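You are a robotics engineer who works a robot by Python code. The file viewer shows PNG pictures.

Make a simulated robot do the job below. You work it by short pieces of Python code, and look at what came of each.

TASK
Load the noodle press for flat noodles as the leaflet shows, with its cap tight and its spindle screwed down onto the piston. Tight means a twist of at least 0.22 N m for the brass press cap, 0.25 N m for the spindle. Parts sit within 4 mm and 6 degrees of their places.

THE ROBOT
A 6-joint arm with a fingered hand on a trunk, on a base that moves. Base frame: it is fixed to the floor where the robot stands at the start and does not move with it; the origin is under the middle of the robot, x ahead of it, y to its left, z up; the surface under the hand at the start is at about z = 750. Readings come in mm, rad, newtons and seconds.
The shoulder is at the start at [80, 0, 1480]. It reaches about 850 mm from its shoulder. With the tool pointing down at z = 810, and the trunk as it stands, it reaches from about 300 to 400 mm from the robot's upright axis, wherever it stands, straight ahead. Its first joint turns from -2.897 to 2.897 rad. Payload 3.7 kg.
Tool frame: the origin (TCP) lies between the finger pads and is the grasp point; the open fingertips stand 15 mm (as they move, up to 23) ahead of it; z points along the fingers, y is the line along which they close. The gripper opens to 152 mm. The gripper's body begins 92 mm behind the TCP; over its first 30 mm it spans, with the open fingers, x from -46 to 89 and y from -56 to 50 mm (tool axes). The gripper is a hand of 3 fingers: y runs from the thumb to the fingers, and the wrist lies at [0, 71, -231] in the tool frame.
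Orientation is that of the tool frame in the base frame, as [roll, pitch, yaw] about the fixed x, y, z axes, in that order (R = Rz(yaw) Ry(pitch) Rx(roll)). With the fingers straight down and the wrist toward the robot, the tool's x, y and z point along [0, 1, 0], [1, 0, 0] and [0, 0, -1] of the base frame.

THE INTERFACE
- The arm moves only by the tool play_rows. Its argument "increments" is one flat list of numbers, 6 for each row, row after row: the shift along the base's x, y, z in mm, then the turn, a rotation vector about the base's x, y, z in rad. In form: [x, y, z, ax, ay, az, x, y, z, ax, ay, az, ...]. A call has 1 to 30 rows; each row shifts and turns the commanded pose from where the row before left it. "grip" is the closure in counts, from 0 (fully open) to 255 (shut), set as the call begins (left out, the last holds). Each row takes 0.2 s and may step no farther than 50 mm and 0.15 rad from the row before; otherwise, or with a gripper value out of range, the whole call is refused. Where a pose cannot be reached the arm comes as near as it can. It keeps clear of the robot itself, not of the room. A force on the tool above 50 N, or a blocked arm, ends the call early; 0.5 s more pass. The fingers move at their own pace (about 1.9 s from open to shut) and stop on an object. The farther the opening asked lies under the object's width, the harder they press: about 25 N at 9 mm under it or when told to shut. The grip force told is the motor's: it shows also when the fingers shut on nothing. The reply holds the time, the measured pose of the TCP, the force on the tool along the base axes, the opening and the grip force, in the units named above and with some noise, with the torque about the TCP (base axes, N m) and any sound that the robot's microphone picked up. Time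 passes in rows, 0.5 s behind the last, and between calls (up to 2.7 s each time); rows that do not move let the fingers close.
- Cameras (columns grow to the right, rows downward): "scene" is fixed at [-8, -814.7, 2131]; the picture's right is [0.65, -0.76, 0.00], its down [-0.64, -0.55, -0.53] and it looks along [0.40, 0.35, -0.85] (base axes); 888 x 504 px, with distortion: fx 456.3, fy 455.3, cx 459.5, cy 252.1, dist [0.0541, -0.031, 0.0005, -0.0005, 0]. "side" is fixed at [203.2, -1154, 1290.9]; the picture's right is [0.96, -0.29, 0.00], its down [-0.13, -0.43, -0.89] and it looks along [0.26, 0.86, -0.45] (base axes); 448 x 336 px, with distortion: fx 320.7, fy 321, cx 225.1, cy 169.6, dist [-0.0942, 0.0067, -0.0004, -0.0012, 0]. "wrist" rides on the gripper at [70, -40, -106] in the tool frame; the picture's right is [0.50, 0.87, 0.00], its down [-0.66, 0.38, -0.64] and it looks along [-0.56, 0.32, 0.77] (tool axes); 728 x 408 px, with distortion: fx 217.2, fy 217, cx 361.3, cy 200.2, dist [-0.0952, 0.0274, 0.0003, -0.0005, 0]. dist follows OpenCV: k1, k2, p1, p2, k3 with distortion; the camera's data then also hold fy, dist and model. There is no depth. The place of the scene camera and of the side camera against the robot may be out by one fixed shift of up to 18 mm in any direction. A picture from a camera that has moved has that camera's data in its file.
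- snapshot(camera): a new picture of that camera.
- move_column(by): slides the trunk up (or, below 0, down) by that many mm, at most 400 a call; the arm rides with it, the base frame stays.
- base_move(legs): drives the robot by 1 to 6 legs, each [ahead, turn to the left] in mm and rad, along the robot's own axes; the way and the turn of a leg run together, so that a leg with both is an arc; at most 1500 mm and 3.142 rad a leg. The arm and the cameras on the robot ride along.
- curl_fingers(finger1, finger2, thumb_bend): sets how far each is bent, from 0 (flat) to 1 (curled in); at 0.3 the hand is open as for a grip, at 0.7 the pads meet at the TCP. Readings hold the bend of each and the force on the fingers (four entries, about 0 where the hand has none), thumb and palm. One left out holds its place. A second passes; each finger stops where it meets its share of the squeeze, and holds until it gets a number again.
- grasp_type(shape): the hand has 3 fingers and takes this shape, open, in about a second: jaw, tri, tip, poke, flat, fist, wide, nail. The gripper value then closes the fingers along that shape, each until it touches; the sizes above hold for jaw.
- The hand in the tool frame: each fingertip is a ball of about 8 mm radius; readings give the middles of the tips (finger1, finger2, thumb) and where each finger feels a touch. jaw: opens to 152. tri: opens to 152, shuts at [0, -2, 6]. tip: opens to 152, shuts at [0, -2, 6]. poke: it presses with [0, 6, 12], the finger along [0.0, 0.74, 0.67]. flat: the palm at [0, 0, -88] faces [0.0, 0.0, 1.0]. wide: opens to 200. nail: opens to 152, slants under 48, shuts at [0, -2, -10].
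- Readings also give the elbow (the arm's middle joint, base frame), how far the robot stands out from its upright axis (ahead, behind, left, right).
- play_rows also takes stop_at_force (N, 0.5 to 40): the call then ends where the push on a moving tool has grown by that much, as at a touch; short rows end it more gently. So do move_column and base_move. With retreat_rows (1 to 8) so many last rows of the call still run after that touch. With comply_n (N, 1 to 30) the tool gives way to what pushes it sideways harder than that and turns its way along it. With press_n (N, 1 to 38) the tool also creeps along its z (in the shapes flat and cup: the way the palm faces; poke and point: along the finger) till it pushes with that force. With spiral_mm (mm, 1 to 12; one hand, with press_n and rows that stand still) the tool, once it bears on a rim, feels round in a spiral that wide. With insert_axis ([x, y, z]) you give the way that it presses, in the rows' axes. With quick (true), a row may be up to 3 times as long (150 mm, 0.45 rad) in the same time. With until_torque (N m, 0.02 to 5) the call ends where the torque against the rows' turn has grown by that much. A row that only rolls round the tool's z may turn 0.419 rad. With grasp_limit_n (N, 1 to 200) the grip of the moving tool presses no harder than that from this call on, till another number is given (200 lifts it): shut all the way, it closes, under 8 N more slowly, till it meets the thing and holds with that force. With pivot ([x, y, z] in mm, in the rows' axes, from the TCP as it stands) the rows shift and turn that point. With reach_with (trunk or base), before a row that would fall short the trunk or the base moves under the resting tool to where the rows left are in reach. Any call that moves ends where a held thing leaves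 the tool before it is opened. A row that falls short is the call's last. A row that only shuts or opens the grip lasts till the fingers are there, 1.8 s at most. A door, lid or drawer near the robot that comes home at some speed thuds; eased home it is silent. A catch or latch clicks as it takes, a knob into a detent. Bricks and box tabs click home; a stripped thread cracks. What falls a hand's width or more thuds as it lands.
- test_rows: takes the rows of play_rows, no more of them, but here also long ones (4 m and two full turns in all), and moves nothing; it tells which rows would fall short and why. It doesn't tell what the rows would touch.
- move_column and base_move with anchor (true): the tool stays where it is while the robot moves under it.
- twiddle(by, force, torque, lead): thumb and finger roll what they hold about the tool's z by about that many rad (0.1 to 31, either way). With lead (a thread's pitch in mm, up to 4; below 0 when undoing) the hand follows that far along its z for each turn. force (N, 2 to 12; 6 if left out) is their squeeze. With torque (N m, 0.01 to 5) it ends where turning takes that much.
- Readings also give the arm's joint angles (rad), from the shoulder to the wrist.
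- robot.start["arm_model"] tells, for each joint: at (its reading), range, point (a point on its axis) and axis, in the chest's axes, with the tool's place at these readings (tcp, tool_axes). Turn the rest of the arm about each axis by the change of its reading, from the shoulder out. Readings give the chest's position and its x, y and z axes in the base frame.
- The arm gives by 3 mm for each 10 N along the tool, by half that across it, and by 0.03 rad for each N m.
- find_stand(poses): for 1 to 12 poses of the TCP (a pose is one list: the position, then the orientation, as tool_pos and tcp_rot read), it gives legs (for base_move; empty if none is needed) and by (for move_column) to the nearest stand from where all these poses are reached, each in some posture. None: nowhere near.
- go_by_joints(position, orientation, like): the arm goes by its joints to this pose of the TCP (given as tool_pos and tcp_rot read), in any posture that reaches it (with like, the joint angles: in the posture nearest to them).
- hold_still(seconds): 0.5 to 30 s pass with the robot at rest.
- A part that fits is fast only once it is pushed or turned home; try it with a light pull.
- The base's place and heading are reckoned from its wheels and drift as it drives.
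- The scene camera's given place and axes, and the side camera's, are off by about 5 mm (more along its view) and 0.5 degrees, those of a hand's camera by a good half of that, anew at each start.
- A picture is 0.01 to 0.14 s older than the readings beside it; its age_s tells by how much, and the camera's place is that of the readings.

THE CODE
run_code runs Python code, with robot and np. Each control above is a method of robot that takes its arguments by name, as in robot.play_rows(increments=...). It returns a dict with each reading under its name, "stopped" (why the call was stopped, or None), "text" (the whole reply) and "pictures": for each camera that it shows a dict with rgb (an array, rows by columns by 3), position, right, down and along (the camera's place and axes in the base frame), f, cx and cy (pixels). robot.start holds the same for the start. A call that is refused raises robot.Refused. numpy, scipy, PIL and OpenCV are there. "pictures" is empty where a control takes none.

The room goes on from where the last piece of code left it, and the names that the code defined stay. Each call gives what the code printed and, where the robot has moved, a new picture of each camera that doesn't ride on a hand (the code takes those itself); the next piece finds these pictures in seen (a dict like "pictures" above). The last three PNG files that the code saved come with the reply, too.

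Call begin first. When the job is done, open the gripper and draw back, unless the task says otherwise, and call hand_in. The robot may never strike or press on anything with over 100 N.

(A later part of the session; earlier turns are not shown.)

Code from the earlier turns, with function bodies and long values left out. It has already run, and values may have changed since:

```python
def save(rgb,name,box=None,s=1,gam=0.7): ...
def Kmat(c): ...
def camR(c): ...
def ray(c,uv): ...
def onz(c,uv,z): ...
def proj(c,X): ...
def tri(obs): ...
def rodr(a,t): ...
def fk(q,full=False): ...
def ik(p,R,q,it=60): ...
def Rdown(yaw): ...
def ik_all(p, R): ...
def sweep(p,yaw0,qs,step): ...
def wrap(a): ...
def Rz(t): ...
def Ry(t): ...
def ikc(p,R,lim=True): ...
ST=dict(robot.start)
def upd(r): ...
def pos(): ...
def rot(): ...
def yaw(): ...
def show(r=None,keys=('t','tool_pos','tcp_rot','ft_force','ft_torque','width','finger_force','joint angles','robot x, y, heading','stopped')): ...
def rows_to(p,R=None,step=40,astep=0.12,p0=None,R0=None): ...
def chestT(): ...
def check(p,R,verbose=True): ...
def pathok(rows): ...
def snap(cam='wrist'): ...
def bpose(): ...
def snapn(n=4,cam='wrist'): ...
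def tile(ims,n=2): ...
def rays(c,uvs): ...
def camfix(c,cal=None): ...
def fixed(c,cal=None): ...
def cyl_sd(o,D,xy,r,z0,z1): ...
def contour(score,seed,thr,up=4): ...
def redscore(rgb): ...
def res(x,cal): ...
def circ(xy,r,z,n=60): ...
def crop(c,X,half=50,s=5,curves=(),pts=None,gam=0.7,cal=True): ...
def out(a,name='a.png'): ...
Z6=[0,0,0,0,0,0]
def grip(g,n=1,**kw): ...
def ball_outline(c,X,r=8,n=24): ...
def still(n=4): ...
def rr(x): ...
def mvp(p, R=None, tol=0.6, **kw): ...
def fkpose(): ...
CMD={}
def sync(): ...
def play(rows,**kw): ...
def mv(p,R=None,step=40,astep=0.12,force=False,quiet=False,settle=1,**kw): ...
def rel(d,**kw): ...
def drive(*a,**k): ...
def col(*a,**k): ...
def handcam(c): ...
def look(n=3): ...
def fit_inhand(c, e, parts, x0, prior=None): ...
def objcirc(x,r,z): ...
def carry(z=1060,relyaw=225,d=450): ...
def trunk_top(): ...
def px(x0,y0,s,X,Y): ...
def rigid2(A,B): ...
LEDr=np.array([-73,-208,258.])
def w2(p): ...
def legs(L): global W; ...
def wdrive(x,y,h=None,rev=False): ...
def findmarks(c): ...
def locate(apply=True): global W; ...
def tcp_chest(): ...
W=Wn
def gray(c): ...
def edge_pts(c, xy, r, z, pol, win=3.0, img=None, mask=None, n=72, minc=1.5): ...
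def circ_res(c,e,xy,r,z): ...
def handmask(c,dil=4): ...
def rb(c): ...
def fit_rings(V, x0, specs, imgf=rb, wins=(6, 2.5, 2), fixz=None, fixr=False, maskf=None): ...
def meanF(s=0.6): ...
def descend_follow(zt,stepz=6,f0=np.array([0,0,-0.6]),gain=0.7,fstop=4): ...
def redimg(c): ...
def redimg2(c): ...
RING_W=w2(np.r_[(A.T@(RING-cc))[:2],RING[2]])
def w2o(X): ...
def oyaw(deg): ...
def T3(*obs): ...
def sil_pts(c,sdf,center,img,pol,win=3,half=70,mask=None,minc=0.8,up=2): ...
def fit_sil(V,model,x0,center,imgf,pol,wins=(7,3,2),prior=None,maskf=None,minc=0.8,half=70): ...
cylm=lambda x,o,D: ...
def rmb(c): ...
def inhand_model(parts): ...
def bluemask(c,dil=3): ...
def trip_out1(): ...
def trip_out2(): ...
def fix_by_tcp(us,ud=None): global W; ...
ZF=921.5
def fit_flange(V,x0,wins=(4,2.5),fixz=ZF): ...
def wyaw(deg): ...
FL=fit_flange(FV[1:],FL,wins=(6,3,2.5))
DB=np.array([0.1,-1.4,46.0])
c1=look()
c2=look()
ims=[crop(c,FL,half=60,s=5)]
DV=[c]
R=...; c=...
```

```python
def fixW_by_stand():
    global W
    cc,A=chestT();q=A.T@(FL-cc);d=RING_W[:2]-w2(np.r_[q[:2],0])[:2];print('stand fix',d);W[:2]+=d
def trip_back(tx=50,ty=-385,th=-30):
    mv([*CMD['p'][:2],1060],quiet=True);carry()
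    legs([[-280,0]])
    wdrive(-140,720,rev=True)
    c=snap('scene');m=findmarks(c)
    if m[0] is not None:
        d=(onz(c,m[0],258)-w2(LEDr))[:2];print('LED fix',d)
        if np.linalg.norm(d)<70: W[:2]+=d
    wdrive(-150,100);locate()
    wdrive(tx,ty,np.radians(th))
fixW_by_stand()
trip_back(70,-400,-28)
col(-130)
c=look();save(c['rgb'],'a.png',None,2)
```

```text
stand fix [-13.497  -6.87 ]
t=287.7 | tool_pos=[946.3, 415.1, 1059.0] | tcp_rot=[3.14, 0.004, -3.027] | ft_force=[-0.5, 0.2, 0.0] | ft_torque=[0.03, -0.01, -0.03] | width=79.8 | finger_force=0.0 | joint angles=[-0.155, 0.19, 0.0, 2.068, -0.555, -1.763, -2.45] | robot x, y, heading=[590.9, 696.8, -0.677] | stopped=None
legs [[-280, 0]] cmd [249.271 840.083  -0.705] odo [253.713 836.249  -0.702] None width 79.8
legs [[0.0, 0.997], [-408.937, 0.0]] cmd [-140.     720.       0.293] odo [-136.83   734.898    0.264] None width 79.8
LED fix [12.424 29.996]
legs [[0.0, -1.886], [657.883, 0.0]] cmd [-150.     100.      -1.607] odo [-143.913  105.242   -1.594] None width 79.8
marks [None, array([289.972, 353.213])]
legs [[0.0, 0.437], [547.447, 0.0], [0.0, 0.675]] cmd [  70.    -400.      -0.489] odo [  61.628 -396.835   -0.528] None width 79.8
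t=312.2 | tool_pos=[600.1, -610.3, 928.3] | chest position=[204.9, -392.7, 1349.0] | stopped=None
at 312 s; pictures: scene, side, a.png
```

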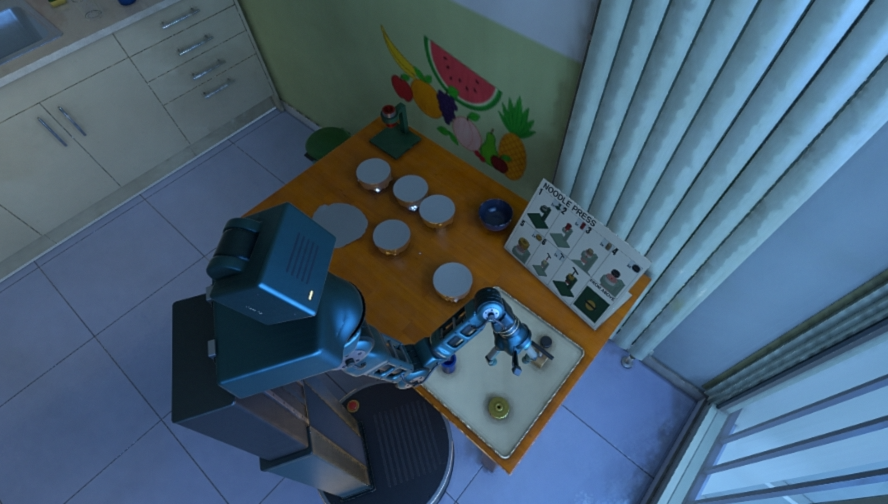

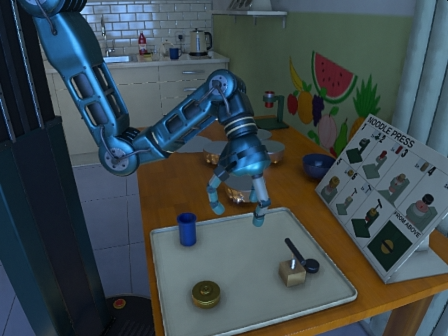

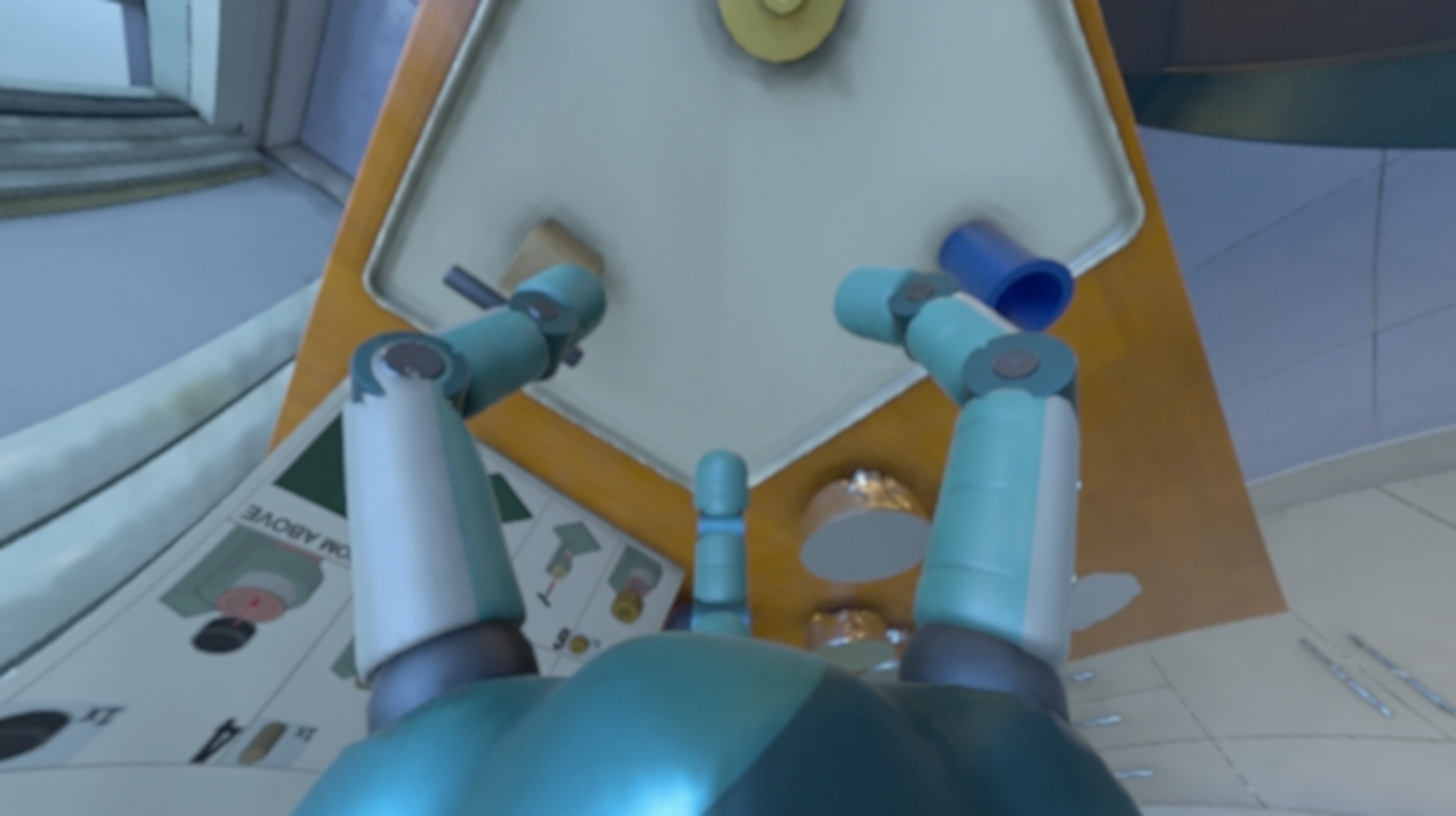

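```python
EAo=onz(fixed(c),(225.5,137),836);PI=np.r_[EAo[:2]+[60,54],768];print(PI)
mv([PI[0]-40,PI[1]+20,915],Rdown(np.radians(180)),quiet=True)
col(-40)
PV=[]
for yw,off,z in ((155,45,875),(200,45,875),(155,20,875)):
    R=Rdown(np.radians(yw));p=PI-R@np.array([0.866*off,-0.5*off,0]);p[2]=z
    try:
        mv(p,R,settle=2,quiet=True);PV.append(look())
    except Exception as e: print(e)
print(ST['chest position'])
out(tile([crop(v,PI,half=70,s=4) for v in PV],2))
```

```text
[ 761.907 -648.519  768.   ]
t=314.8 | tool_pos=[723.0, -628.1, 878.3] | chest position=[205.2, -392.8, 1310.2] | stopped=None
path: row 3: out of reach
[205.5, -392.9, 1310.1]
at 318 s; pictures: scene, side, a.png
```

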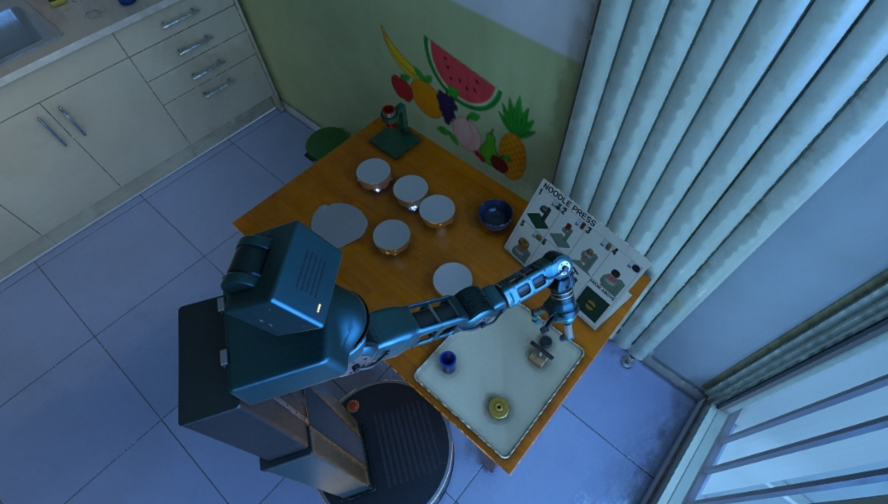

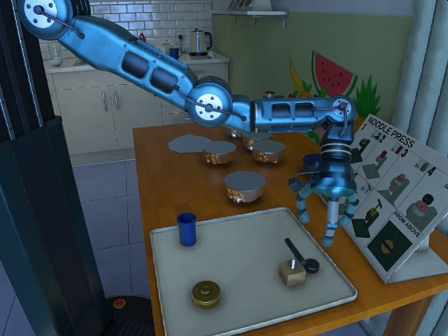

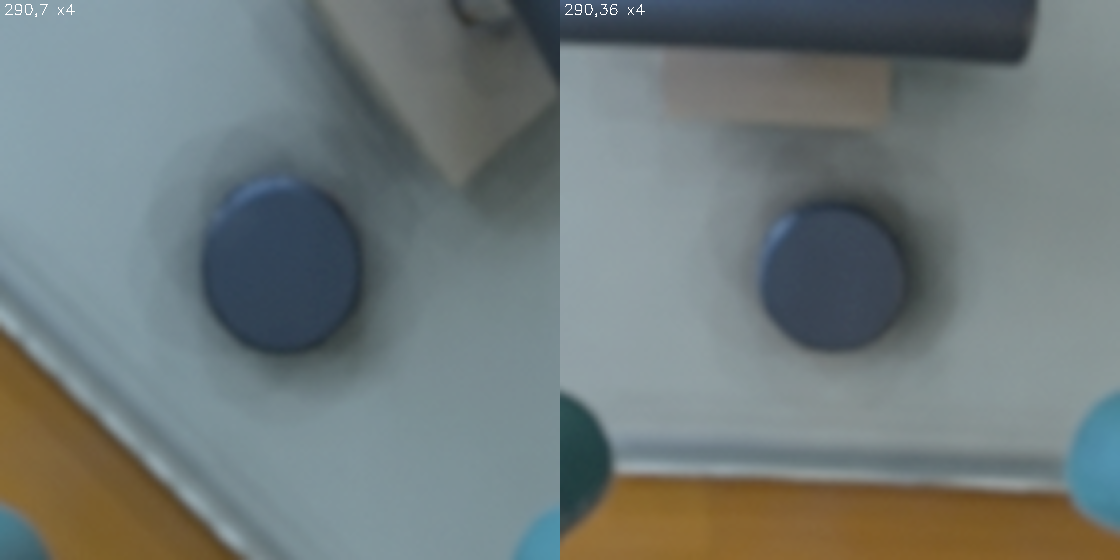

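```python
xp,sd,Ep=fit_sil(PV,cylm,[*PI[:2],17.3,755,768],lambda x:[x[0],x[1],760],gray,-1,prior=lambda y:[(y[3]-755)*10,(y[4]-768)*3],wins=(6,3,2));print('piston',xp,sd)
cc,A=chestT()
for hz in (1310,1290,1270,1250,1230):
    s=''
    for z in (770,800,830,875):
        for yw in (155,160):
            so=ikc(A.T@(np.array([xp[0],xp[1],z])-[cc[0],cc[1],hz]),A.T@Rdown(np.radians(yw)));s+=f" {z}/{yw}:"+(f"{so[0][3]:.2f},{so[0][5]:.2f}" if so else '----------')
    print(hz,s)
out(tile([crop(v,[xp[0],xp[1],760],half=40,s=6,pts=e,curves=[circ(xp,xp[2],xp[3]),circ(xp,xp[2],xp[4])]) for v,e in zip(PV,Ep)],2))
```

```text
piston [ 761.169 -650.19    18.238  755.003  768.032] 0.28087949438371895
1310  770/155:---------- 770/160:---------- 800/155:0.33,-1.44 800/160:0.52,-1.46 830/155:0.67,-1.62 830/160:0.75,-1.60 875/155:0.89,-1.77 875/160:0.94,-1.74
1290  770/155:---------- 770/160:0.37,-1.39 800/155:0.60,-1.58 800/160:0.69,-1.56 830/155:0.78,-1.69 830/160:0.85,-1.66 875/155:0.95,-1.83 875/160:1.01,-1.79
1270  770/155:0.50,-1.52 770/160:0.62,-1.52 800/155:0.73,-1.66 800/160:0.80,-1.63 830/155:0.87,-1.76 830/160:0.93,-1.72 875/155:1.01,-1.88 875/160:1.06,-1.84
1250  770/155:0.67,-1.62 770/160:0.75,-1.60 800/155:0.83,-1.73 800/160:0.89,-1.70 830/155:0.94,-1.81 830/160:0.99,-1.78 875/155:1.06,-1.92 875/160:1.11,-1.88
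1230  770/155:0.78,-1.69 770/160:0.85,-1.66 800/155:0.91,-1.79 800/160:0.96,-1.75 830/155:1.00,-1.86 830/160:1.05,-1.83 875/155:1.10,-1.96 875/160:1.15,-1.93
at 318 s; pictures: a.png
```

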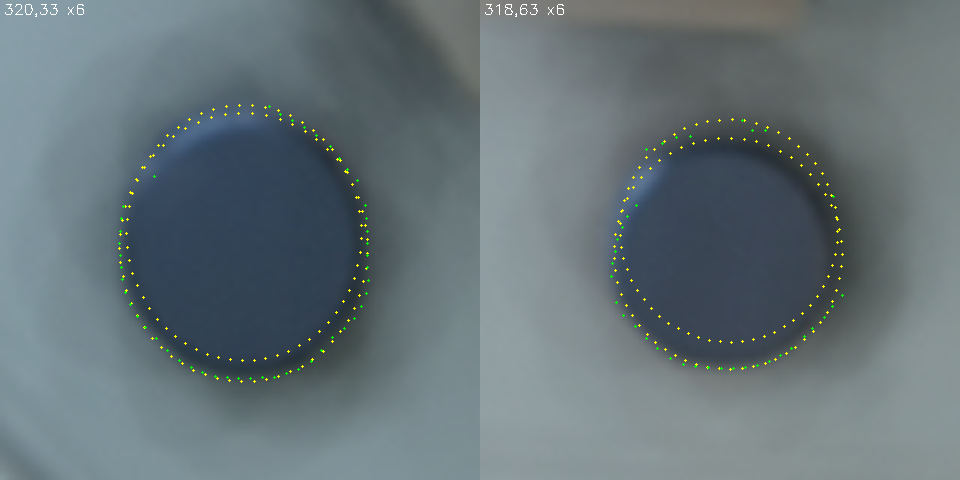

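```python
R=Rdown(np.radians(157))
mv([xp[0],xp[1],875],R,quiet=True)
col(-50,anchor=True)
grip(172,1)
mv([xp[0],xp[1],840],R,step=8,stop_at_force=2.5)
r=mv([xp[0],xp[1],795],R,step=5,stop_at_force=2.5,settle=2)
c=look(4)
x1,sd,e=fit_sil([c],cylm,xp,lambda x:[x[0],x[1],760],gray,-1,prior=lambda y:[(y[3]-755)*10],wins=(3,2));print(x1,sd,c['tp'],CMD['p'])
out(tile([crop(c,[xp[0],xp[1],765],half=120,s=3),crop(c,[xp[0],xp[1],762],half=40,s=9,pts=e[0],curves=[circ(x1,x1[2],x1[3]),circ(x1,x1[2],x1[4])])],2))
```

```text
t=320.5 | tool_pos=[760.7, -649.4, 874.8] | chest position=[206.1, -392.4, 1260.4] | stopped=None
t=324.1 | tool_pos=[759.9, -649.8, 839.4] | tcp_rot=[3.14, -0.005, 2.741] | ft_force=[-0.7, -0.6, -0.4] | ft_torque=[-0.03, 0.0, -0.01] | width=49.0 | finger_force=0.0 | joint angles=[-0.213, 0.819, 0.0, 0.955, -0.714, -1.798, -1.623] | robot x, y, heading=[203.5, -393.4, -0.508] | stopped=None
t=326.9 | tool_pos=[761.2, -651.0, 794.2] | tcp_rot=[3.14, -0.005, 2.743] | ft_force=[0.7, 0.6, 0.7] | ft_torque=[0.0, 0.0, -0.01] | width=49.0 | finger_force=0.1 | joint angles=[-0.211, 0.826, 0.0, 0.768, -0.695, -1.66, -1.506] | robot x, y, heading=[203.5, -393.4, -0.508] | stopped=None
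[ 762.166 -650.883   18.126  755.     766.496] 0.10929475820352197 [ 761.008 -651.04   794.881] [ 761.169 -650.19   795.   ]
at 327 s; pictures: scene, side, a.png
```

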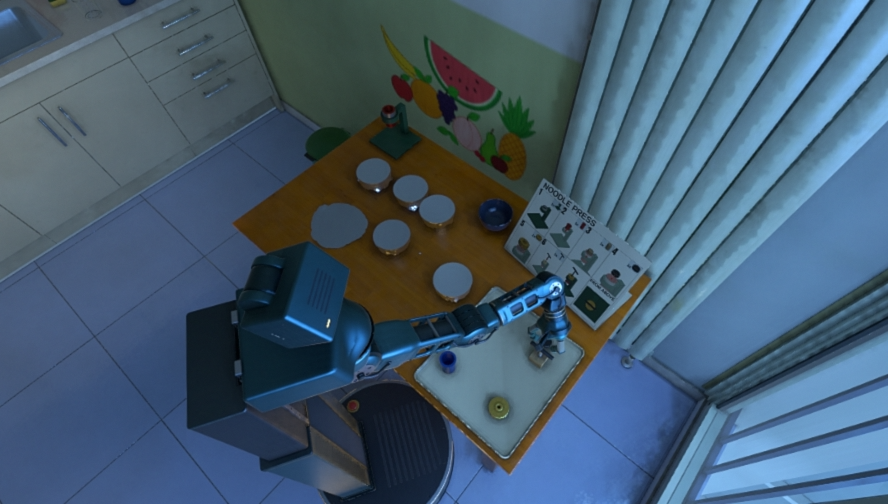

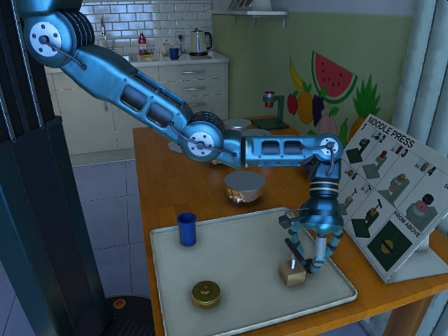

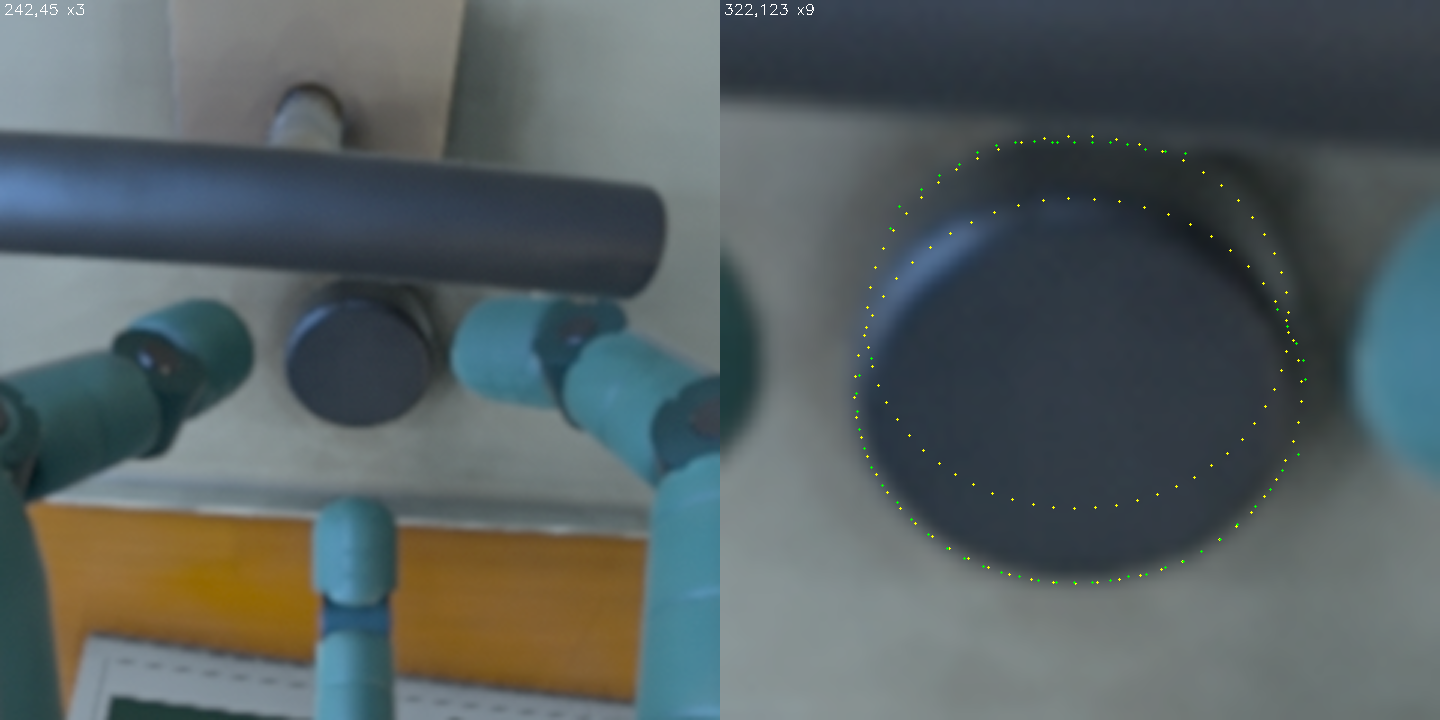

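```python
r=mv([xp[0]+0.8,xp[1]-0.1,776],R,step=4,stop_at_force=2.5)
for k in range(12):
    F=meanF();print(CMD['p'][2],pos()[2],fkpose()[0][2],F,ST['finger forces'])
    if F[2]>0.8 or r['stopped']: break
    r=play([[0,0,-1,0,0,0],Z6],stop_at_force=3)
c=look();out(crop(c,[xp[0],xp[1],765],half=70,s=5))
```

```text
t=328.3 | tool_pos=[762.6, -651.8, 776.9] | tcp_rot=[3.14, -0.005, 2.741] | ft_force=[-0.6, 0.1, -0.1] | ft_torque=[-0.02, 0.04, 0.0] | width=49.0 | finger_force=0.0 | joint angles=[-0.213, 0.85, 0.0, 0.651, -0.691, -1.59, -1.447] | robot x, y, heading=[203.5, -393.4, -0.508] | stopped=None
775.9999999999998 776.9 777.0160808017079 [0.01 0.05 0.35] [0.0, 0.1, 0.0, 0.0, 0.0, 0.1]
774.9999999999998 776.5 775.7750923047861 [0.32 0.38 0.16] [0.0, 0.1, 0.1, 0.0, 0.1, 0.1]
773.9999999999998 775.0 774.2956637653043 [-0.23 -0.03 -0.31] [0.1, 0.0, 0.0, 0.1, 0.0, 0.0]
772.9999999999998 772.5 772.2918942842401 [-0.03 -0.13  0.2 ] [0.0, 0.0, 0.0, 0.1, 0.0, 0.0]
771.9999999999998 772.4 772.2918942842401 [-0.06  0.25  0.07] [0.0, 0.0, 0.0, 0.0, 0.0, 0.0]
770.9999999999998 771.2 771.0355346187475 [ 0.06 -0.03  0.04] [0.0, 0.0, 0.0, 0.0, 0.0, 0.0]
769.9999999999998 769.5 769.8768926801331 [-0.13  0.06  0.7 ] [0.1, 0.3, 0.1, 0.0, 0.0, 0.1]
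768.9999999999998 769.2 769.7270138579199 [-0.3   0.39  2.02] [0.1, 2.0, 0.1, 0.0, 0.1, 0.0]
at 337 s; pictures: scene, side, a.png
```

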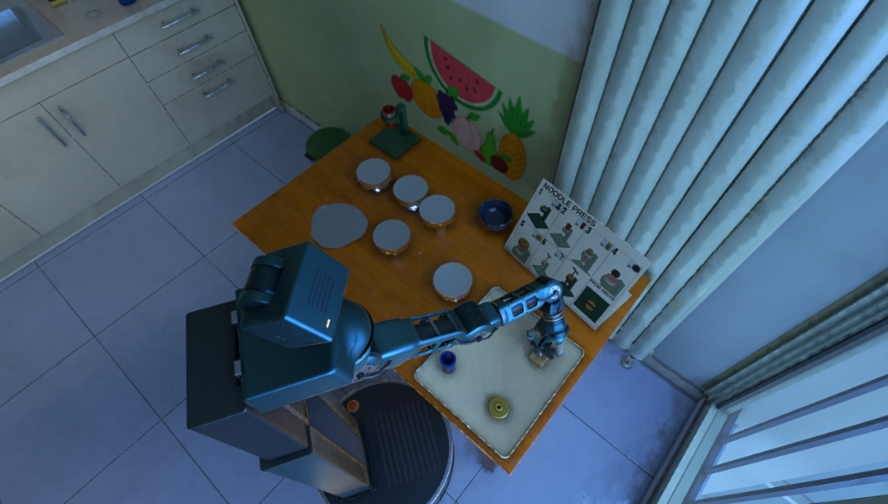

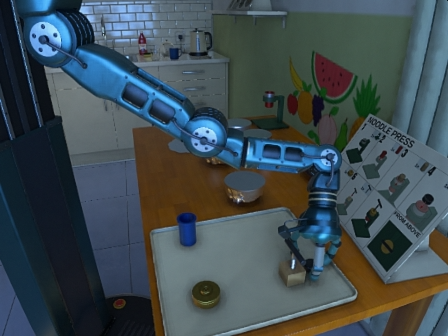

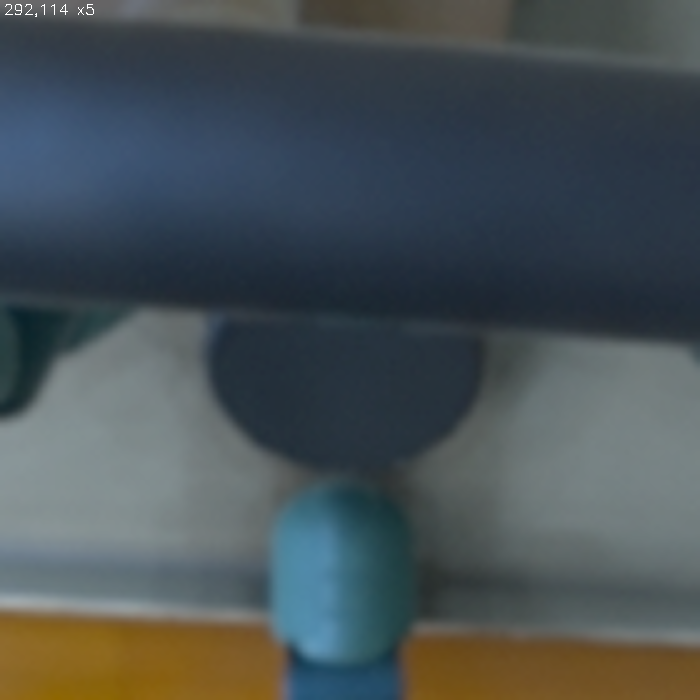

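```python
mv([*CMD['p'][:2],771.3],quiet=True)
grip(186,1)
r=grip(255,5,grasp_limit_n=6);print(r['text'])
r=rel([0,0,12],step=3,stop_at_force=3);print(meanF(),ST['finger forces'],ST['fingertips'])
r=rel([0,0,25],step=5,stop_at_force=3)
c=look();out(crop(c,(362,175),half=70,s=6))
```

```text
t: 340.9
tool_pos: [761.4, -651.7, 770.8]
tcp_rot: [3.14, -0.005, 2.743]
ft_force: [-0.9, -0.1, -0.1]
mean force: [0.04, -0.09, 0.05]
ft_torque: [-0.01, 0.03, 0.02]
width: 33.6
finger_force: 5.2
shape: tri
bend: [0.62, 0.62, 0.61]
finger forces: [3.9, 4.2, 0.1, 0.1, 4.2, 0.0]
fingertips: [[20.5, 12.2, 6.8], [-21.1, 12.0, 5.9], [0.2, -24.6, 6.2]]
touch: [[16.0, 8.7, 6.2], [-16.1, 8.0, 6.1], [-2.0, -18.3, 5.5]]
joint angles: [-0.213, 0.859, 0.0, 0.607, -0.691, -1.564, -1.424]
elbow: [544.4, -512.1, 1064.3]
joints allow a turn about the tool's z of: [0.175, -1.396]
trunk travel left (down, up): [-620.0, 220.0]
robot x, y, heading: [203.5, -393.4, -0.508]
stands out: [672.0, 268.0, 304.0, 304.0]
chest position: [206.3, -392.5, 1260.4]
chest axes: [[0.8747, -0.4846, -0.0001], [0.4846, 0.8747, 0.0], [0.0001, 0.0, 1.0]]
stops so far: 1
t=342.1 | tool_pos=[761.6, -650.6, 782.4] | tcp_rot=[3.14, -0.005, 2.741] | ft_force=[0.1, 0.2, -0.6] | ft_torque=[0.02, -0.03, 0.01] | width=33.6 | finger_force=5.8 | joint angles=[-0.213, 0.843, 0.0, 0.686, -0.691, -1.611, -1.464] | robot x, y, heading=[203.5, -393.4, -0.508] | stopped=None
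[ 0.    0.17 -0.16] [4.8, 5.0, 0.1, 0.1, 4.9, 0.0] [[20.5, 12.2, 6.8], [-21.1, 12.0, 5.9], [0.2, -24.6, 6.2]]
t=344.1 | tool_pos=[760.8, -652.2, 808.5] | tcp_rot=[3.14, -0.005, 2.741] | ft_force=[0.1, -0.9, -0.5] | ft_torque=[0.02, 0.01, -0.01] | width=33.6 | finger_force=6.1 | joint angles=[-0.211, 0.824, 0.0, 0.824, -0.698, -1.702, -1.543] | robot x, y, heading=[203.5, -393.4, -0.508] | stopped=None
at 344 s; pictures: scene, side, a.png
```

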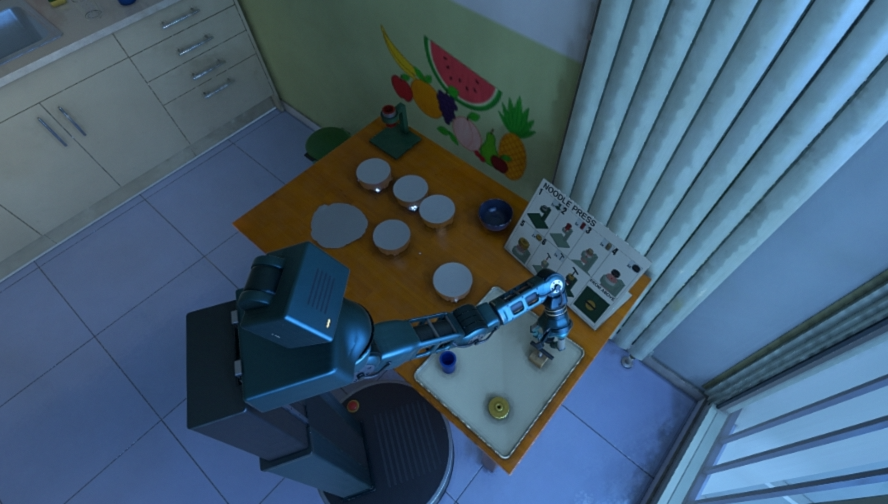

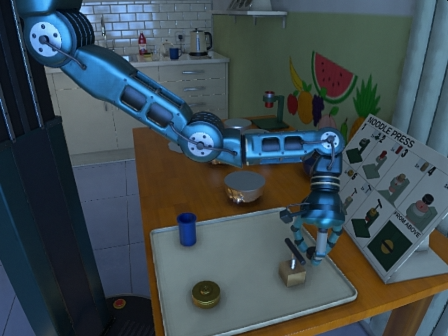

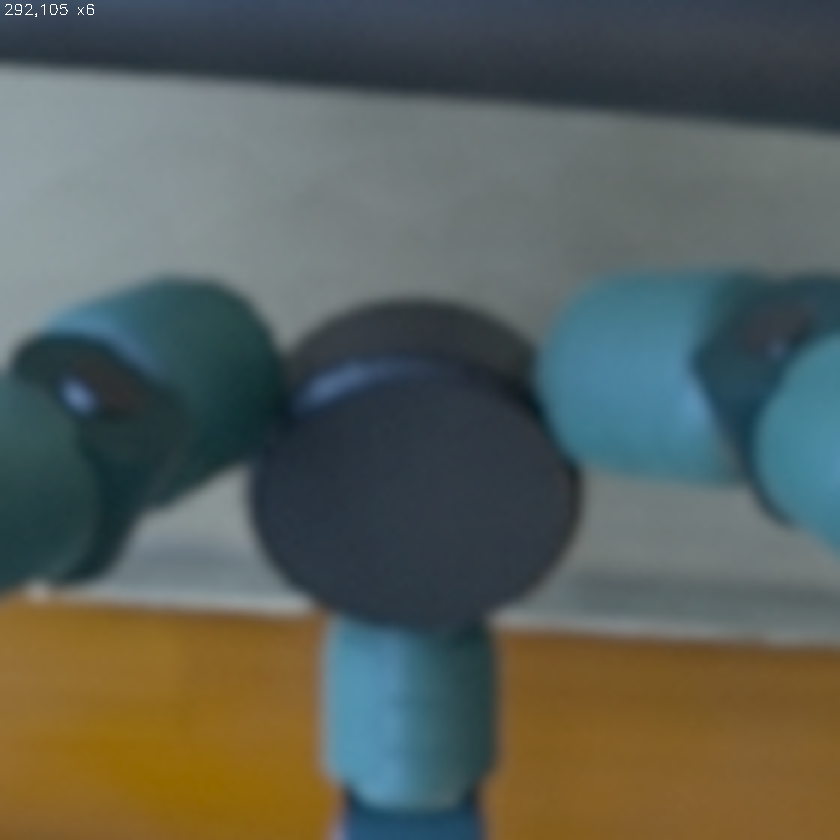

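```python
rel([0,0,62],step=8,stop_at_force=3)
col(70)
mv(CMD['p']+[-110,70,0],Rdown(np.radians(185)))
c=handcam(snapn(4));PH0=c
pm=lambda x,o,D:cyl_sd(o,D,x[:2],x[2],x[3],x[4])
xph,sd,e=fit_sil([c],pm,[0,0,17.6,3.5,15],lambda x:[x[0],x[1],9],gray,-1,wins=(3,2),prior=lambda y:[(y[3]-3.3)*3,(y[4]-15)*3],maskf=bluemask);print(xph,sd)
out(crop(c,(362,175),half=50,s=8,pts=e[0],curves=[circ(xph,xph[2],xph[3]),circ(xph,xph[2],xph[4])]))
trunk_top();carry()
trip_out1()
c,m=trip_out2()
out(tile([crop(c,w2(tcp_chest()),half=40,s=8,cal=False,curves=[[w2(tcp_chest())]]),crop(snap('side'),w2(tcp_chest()),half=40,s=8,cal=False,curves=[[w2(tcp_chest())]])],2),'b.png')
```

```text
t=347.3 | tool_pos=[763.6, -649.8, 870.2] | tcp_rot=[3.14, -0.005, 2.743] | ft_force=[0.3, -0.3, -0.3] | ft_torque=[0.0, 0.01, 0.0] | width=33.7 | finger_force=6.0 | joint angles=[-0.215, 0.841, 0.0, 1.026, -0.73, -1.869, -1.686] | robot x, y, heading=[203.5, -393.4, -0.508] | stopped=None
t=348.7 | tool_pos=[761.8, -651.7, 940.7] | chest position=[206.4, -391.8, 1328.6] | stopped=None
t=350.4 | tool_pos=[655.2, -579.9, 941.0] | tcp_rot=[-3.141, 0.006, -3.052] | ft_force=[-0.3, -0.4, -0.9] | ft_torque=[0.03, 0.03, -0.03] | width=33.7 | finger_force=6.6 | joint angles=[-0.298, 0.377, 0.0, 1.916, -0.719, -1.939, -2.258] | robot x, y, heading=[203.5, -393.4, -0.508] | stopped=None
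[-0.973  0.232 17.867  3.3   15.   ] 0.024681288895189744
t=352.8 | tool_pos=[653.6, -579.6, 1089.0] | chest position=[206.0, -393.2, 1479.4] | stopped=None
t=354.1 | tool_pos=[597.6, -611.4, 1059.8] | tcp_rot=[-3.14, 0.0, -2.865] | ft_force=[-0.4, -0.2, -1.1] | ft_torque=[0.02, -0.01, -0.03] | width=33.7 | finger_force=6.0 | joint angles=[-0.155, 0.19, 0.0, 2.075, -0.562, -1.772, -2.454] | robot x, y, heading=[203.5, -393.4, -0.508] | stopped=None
legs [[-230, 0]] cmd [-135.116 -286.493   -0.508] odo [-129.162 -290.674   -0.502] None width 33.7
legs [[0.0, 2.094], [438.654, 0.0]] cmd [-140.     150.       1.589] odo [-104.1    157.728    1.508] None width 33.1
marks [array([307.4, 364.8]), None]
legs [[0.0, 0.019], [536.14, 0.0]] cmd [-120.     690.       1.567] odo [-117.211  700.724    1.572] None width 32.7
marks [array([233.8, 287.4]), None]
legs [[0.0, -1.228], [401.833, 0.0]] cmd [260.    830.      0.342] odo [259.343 836.324   0.356] None width 32.9
[array([266.5, 263. ]), None]
LED [240.809 601.979 258.   ] [262.12  612.738 258.   ]
TCP px [[223.583  29.081]] [[201.018  50.848]]
at 375 s; pictures: scene, side, a.png, b.png
```

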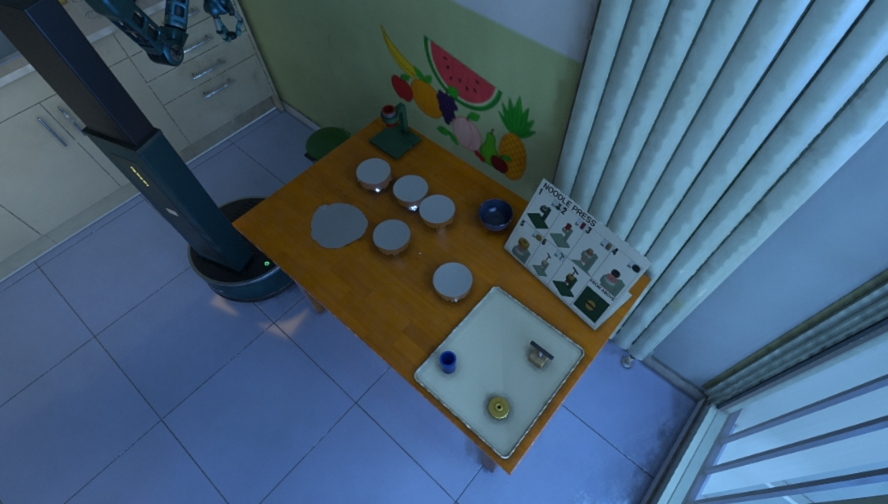

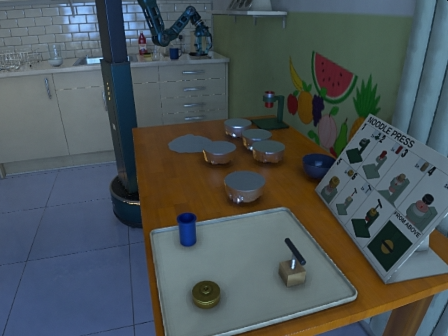

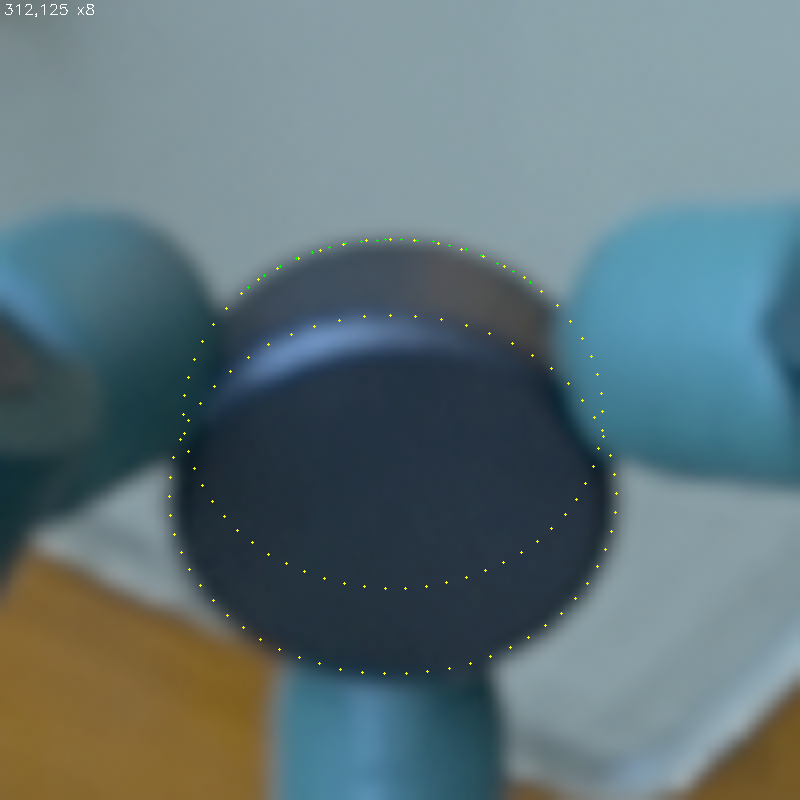

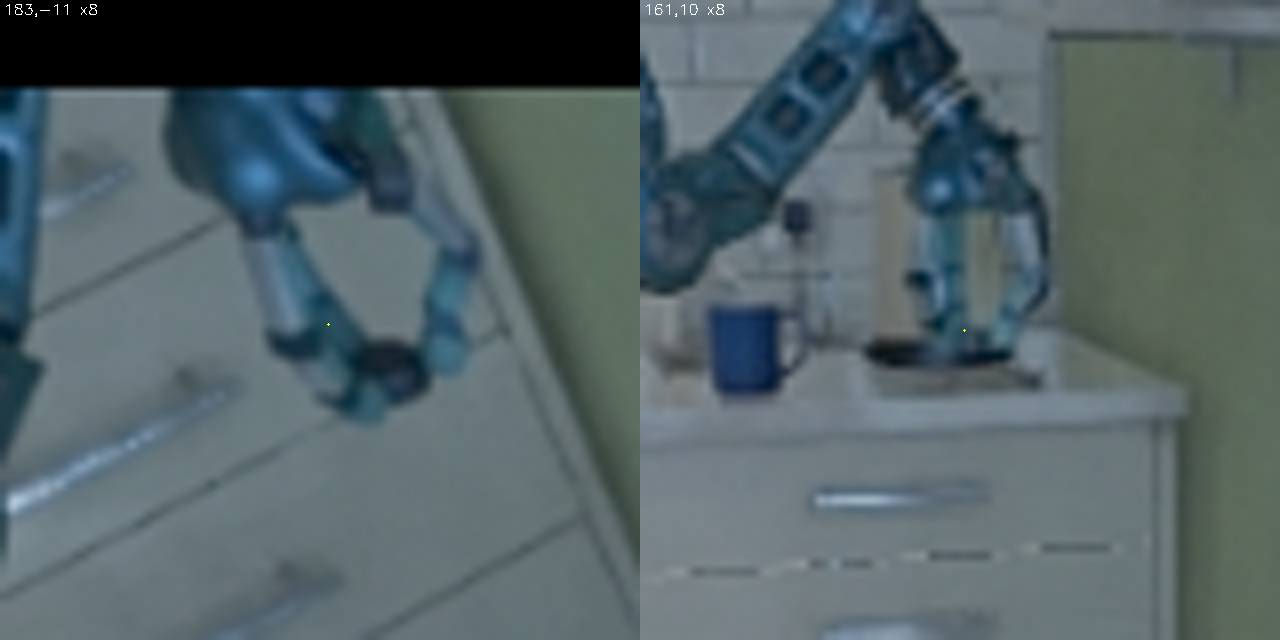

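```python
def fix_led_tcp(led,us):
    global W
    c=snap('scene');Wn=rigid2([LEDr,tcp_chest()],[onz(c,led,258),onz(c,us,pos()[2])]);print(W,'->',Wn);W=Wn
fix_led_tcp(m[0],px(183,-11,8,388,358))
wdrive(485,660,np.radians(-41))
c=look()
def find_red(c,guess):
    u=proj(fixed(c),guess)[0];e=contour(redscore(c['rgb']),u,10);return onz(fixed(c),e.mean(0),ZF),e
FL,e=find_red(c,w2o(RING_W));cc,A=chestT();print(FL,w2o(RING_W),A.T@(FL-cc))
save(c['rgb'],'a.png',None,2)
```

```text
[259.672 833.162   0.349] -> [253.449 821.062   0.275]
legs [[0.0, -0.882], [282.058, 0.0], [0.0, -0.108]] cmd [485.    660.     -0.716] odo [456.908 681.496  -0.584] stopped in leg 2: the robot was blocked (the scanner: something stands in the base's way); the commanded pose is now the measured one width 33.5
[1092.919  359.408  921.5  ] [1093.017  349.515  918.951] [ 554.999  -70.291 -557.6  ]
at 384 s; pictures: scene, side, a.png
```

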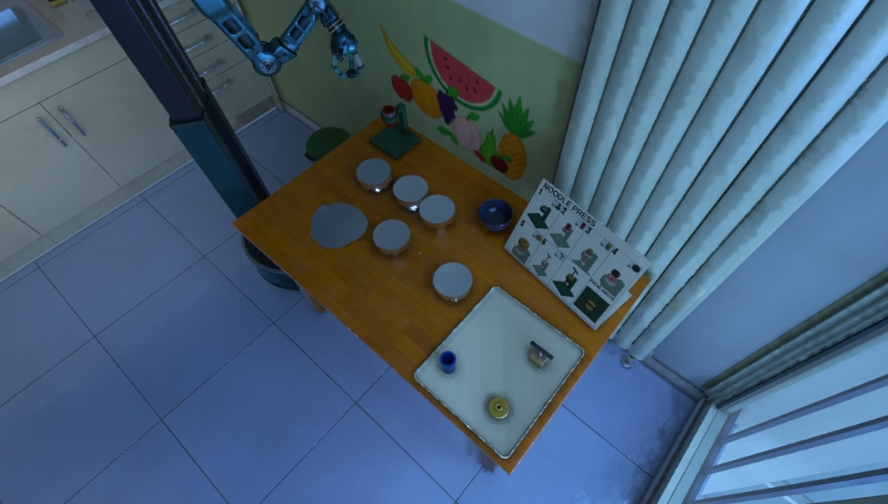

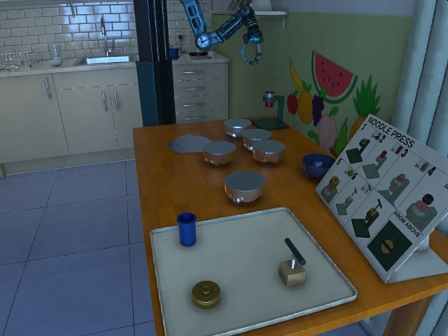

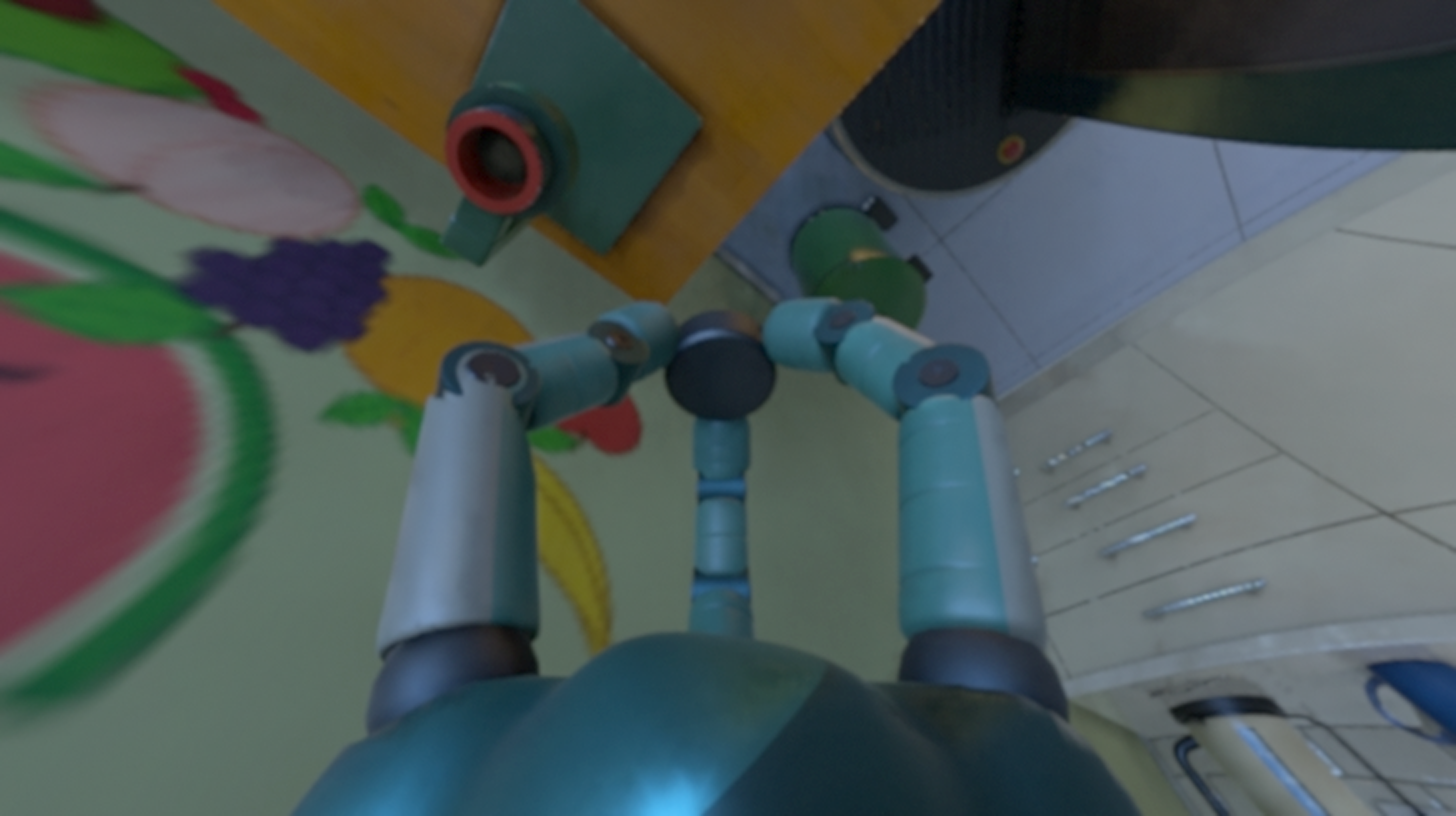

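```python
ZF=922.0
FV=[]
for yw,off,z in ((200,50,1000),(200,40,975),(200,30,960)):
    R=wyaw(yw);p=FL-R@np.array([0.866*off,-0.5*off,0]);p[2]=z
    mv(p,R,settle=2,quiet=True);v=look();FV.append(v);FL=fit_flange([v],FL,wins=(6,3,2.5),fixz=ZF);print(v['tp']-v['cmd'])
FL=fit_flange(FV[1:],FL,fixz=ZF)
ch=handcam(FV[-1])
out(tile([crop(v,FL,half=60,s=5,curves=[circ(FL,25,ZF),circ(FL,18.7,ZF)]) for v in FV]+[crop(ch,(362,175),half=60,s=5,curves=[circ(xph,xph[2],xph[3]),circ(xph,xph[2],xph[4])])],2))
```

```text
inner [1094.276  358.769  922.      17.576] 0.31 outer [1095.028  359.998  922.      25.375] 0.11
[ 0.123  0.791 -0.166]
inner [1094.48   358.497  922.      17.263] 0.2 outer [1095.334  360.     922.      25.386] 0.1
[ 0.586  1.295 -1.619]
inner [1093.806  358.354  922.      17.282] 0.3 outer [1094.553  359.691  922.      25.294] 0.17
[-0.354  0.719 -0.624]
inner [1094.124  358.522  922.      17.335] 0.28 outer [1094.954  359.897  921.999   25.357] 0.28
at 388 s; pictures: scene, side, a.png
```

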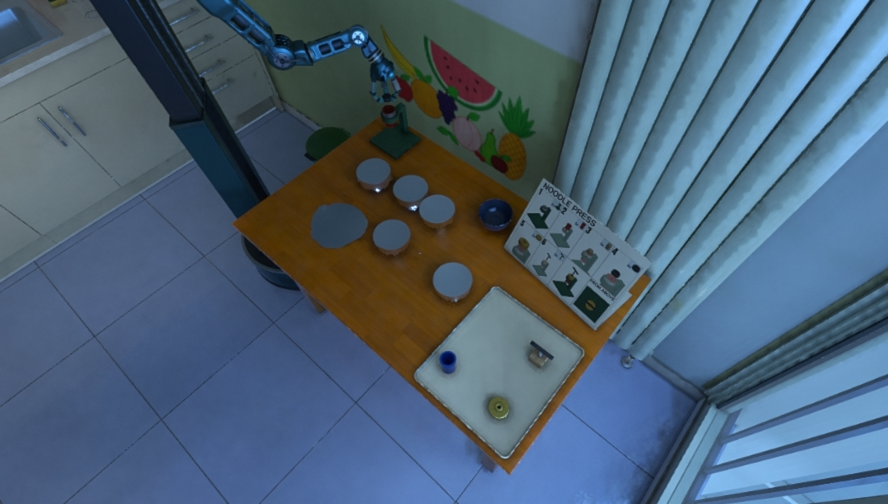

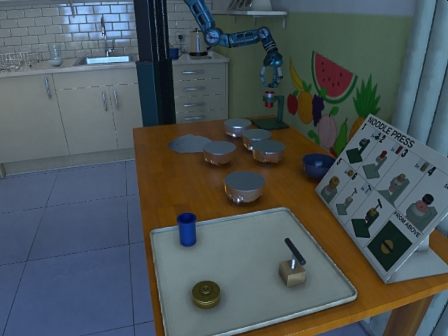

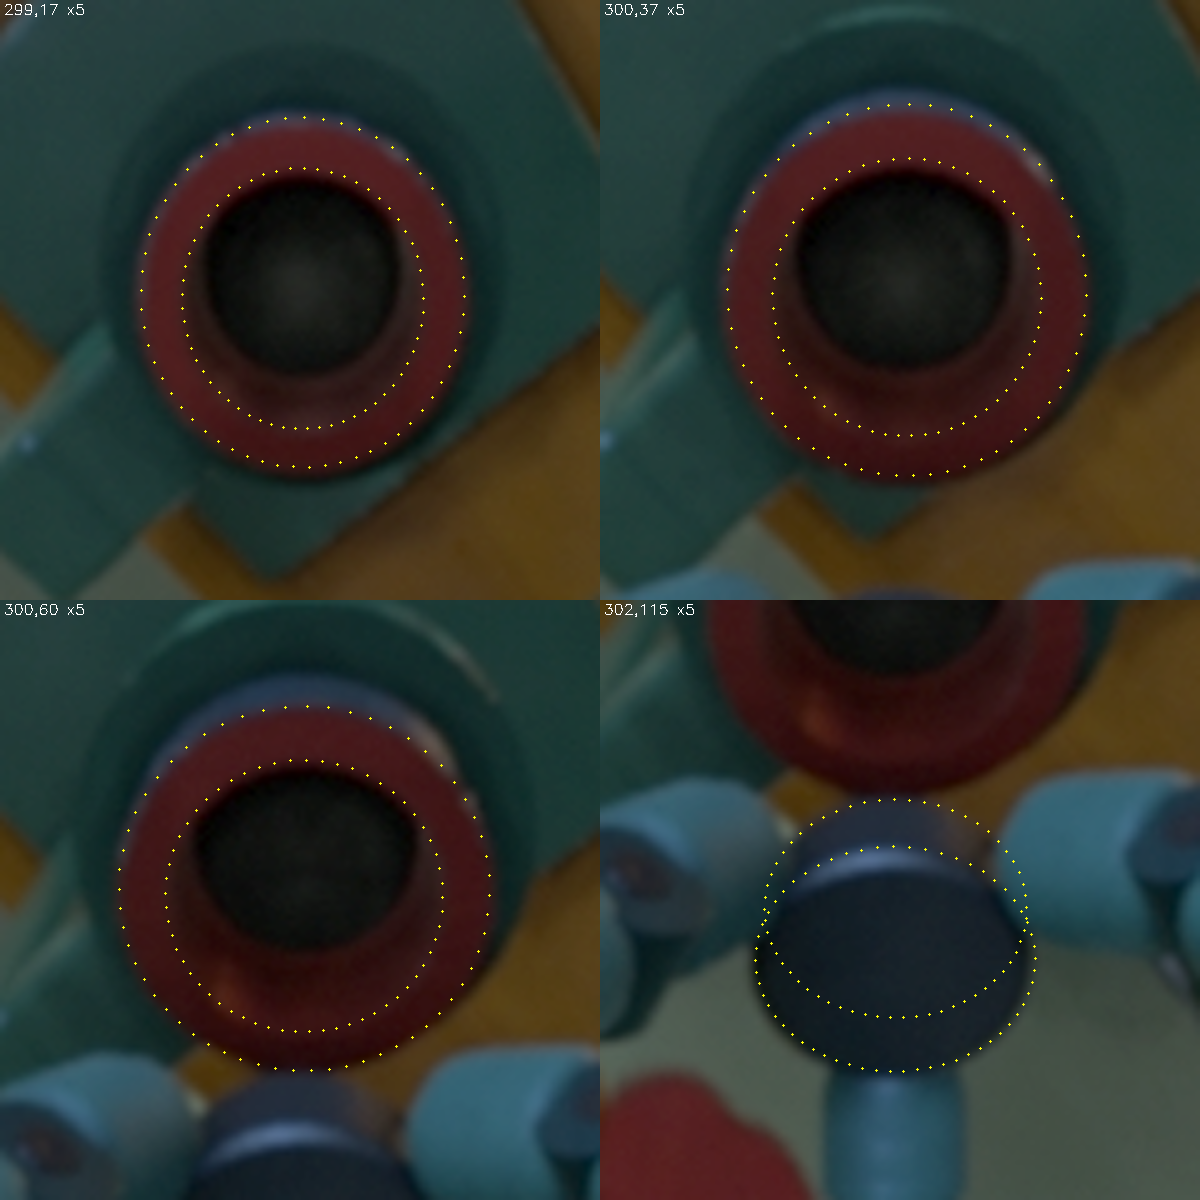

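```python
def fit_outer(V,x0,wins=(4,2.5),r=25.35,fixr=False):
    xo,sd2,E2=fit_rings(V,x0,[(r,1,0)],imgf=lambda c:redscore(c['rgb']),wins=wins,fixz=ZF,fixr=fixr);print('outer',xo,round(sd2,2),[len(e[0]) for e in E2]);return xo[:3]
FL=fit_outer(FV[1:],FL);off=np.mean([v['tp']-v['cmd'] for v in FV],0)
PB=np.array([-0.9,0.2,15.5]);R=wyaw(200)
mv(FL+[0,0,5]-R@PB-off*[1,1,0],R,step=6,settle=2,stop_at_force=3);c2=look(4)
f_=fit_outer([c2],FL,wins=(2.5,),fixr=True);print(c2['tp']+c2['tR']@PB,c2['tp']-c2['cmd'])
out(crop(c2,FL,half=50,s=9,curves=[circ(f_,25.3,ZF),circ(f_,18.7,ZF),circ(c2['tp']+c2['tR']@PB,17.8,(c2['tp']+c2['tR']@PB)[2]+0.5)]))
```

```text
outer [1094.955  359.896  921.999   25.356] 0.28 [72, 72]
t=390.7 | tool_pos=[1093.8, 358.0, 943.2] | tcp_rot=[3.14, 0.0, -2.745] | ft_force=[-0.3, 0.6, -0.9] | ft_torque=[-0.01, 0.01, 0.02] | width=33.6 | finger_force=4.4 | joint angles=[0.068, 0.368, 0.0, 1.335, -0.391, -1.121, -2.512] | robot x, y, heading=[652.6, 704.8, -0.538] | stopped=None
outer [1094.227  359.582  922.      25.35 ] 0.42 [14]
[1094.223  359.404  927.236] [-0.603  0.419  0.236]
at 391 s; pictures: scene, side, a.png
```

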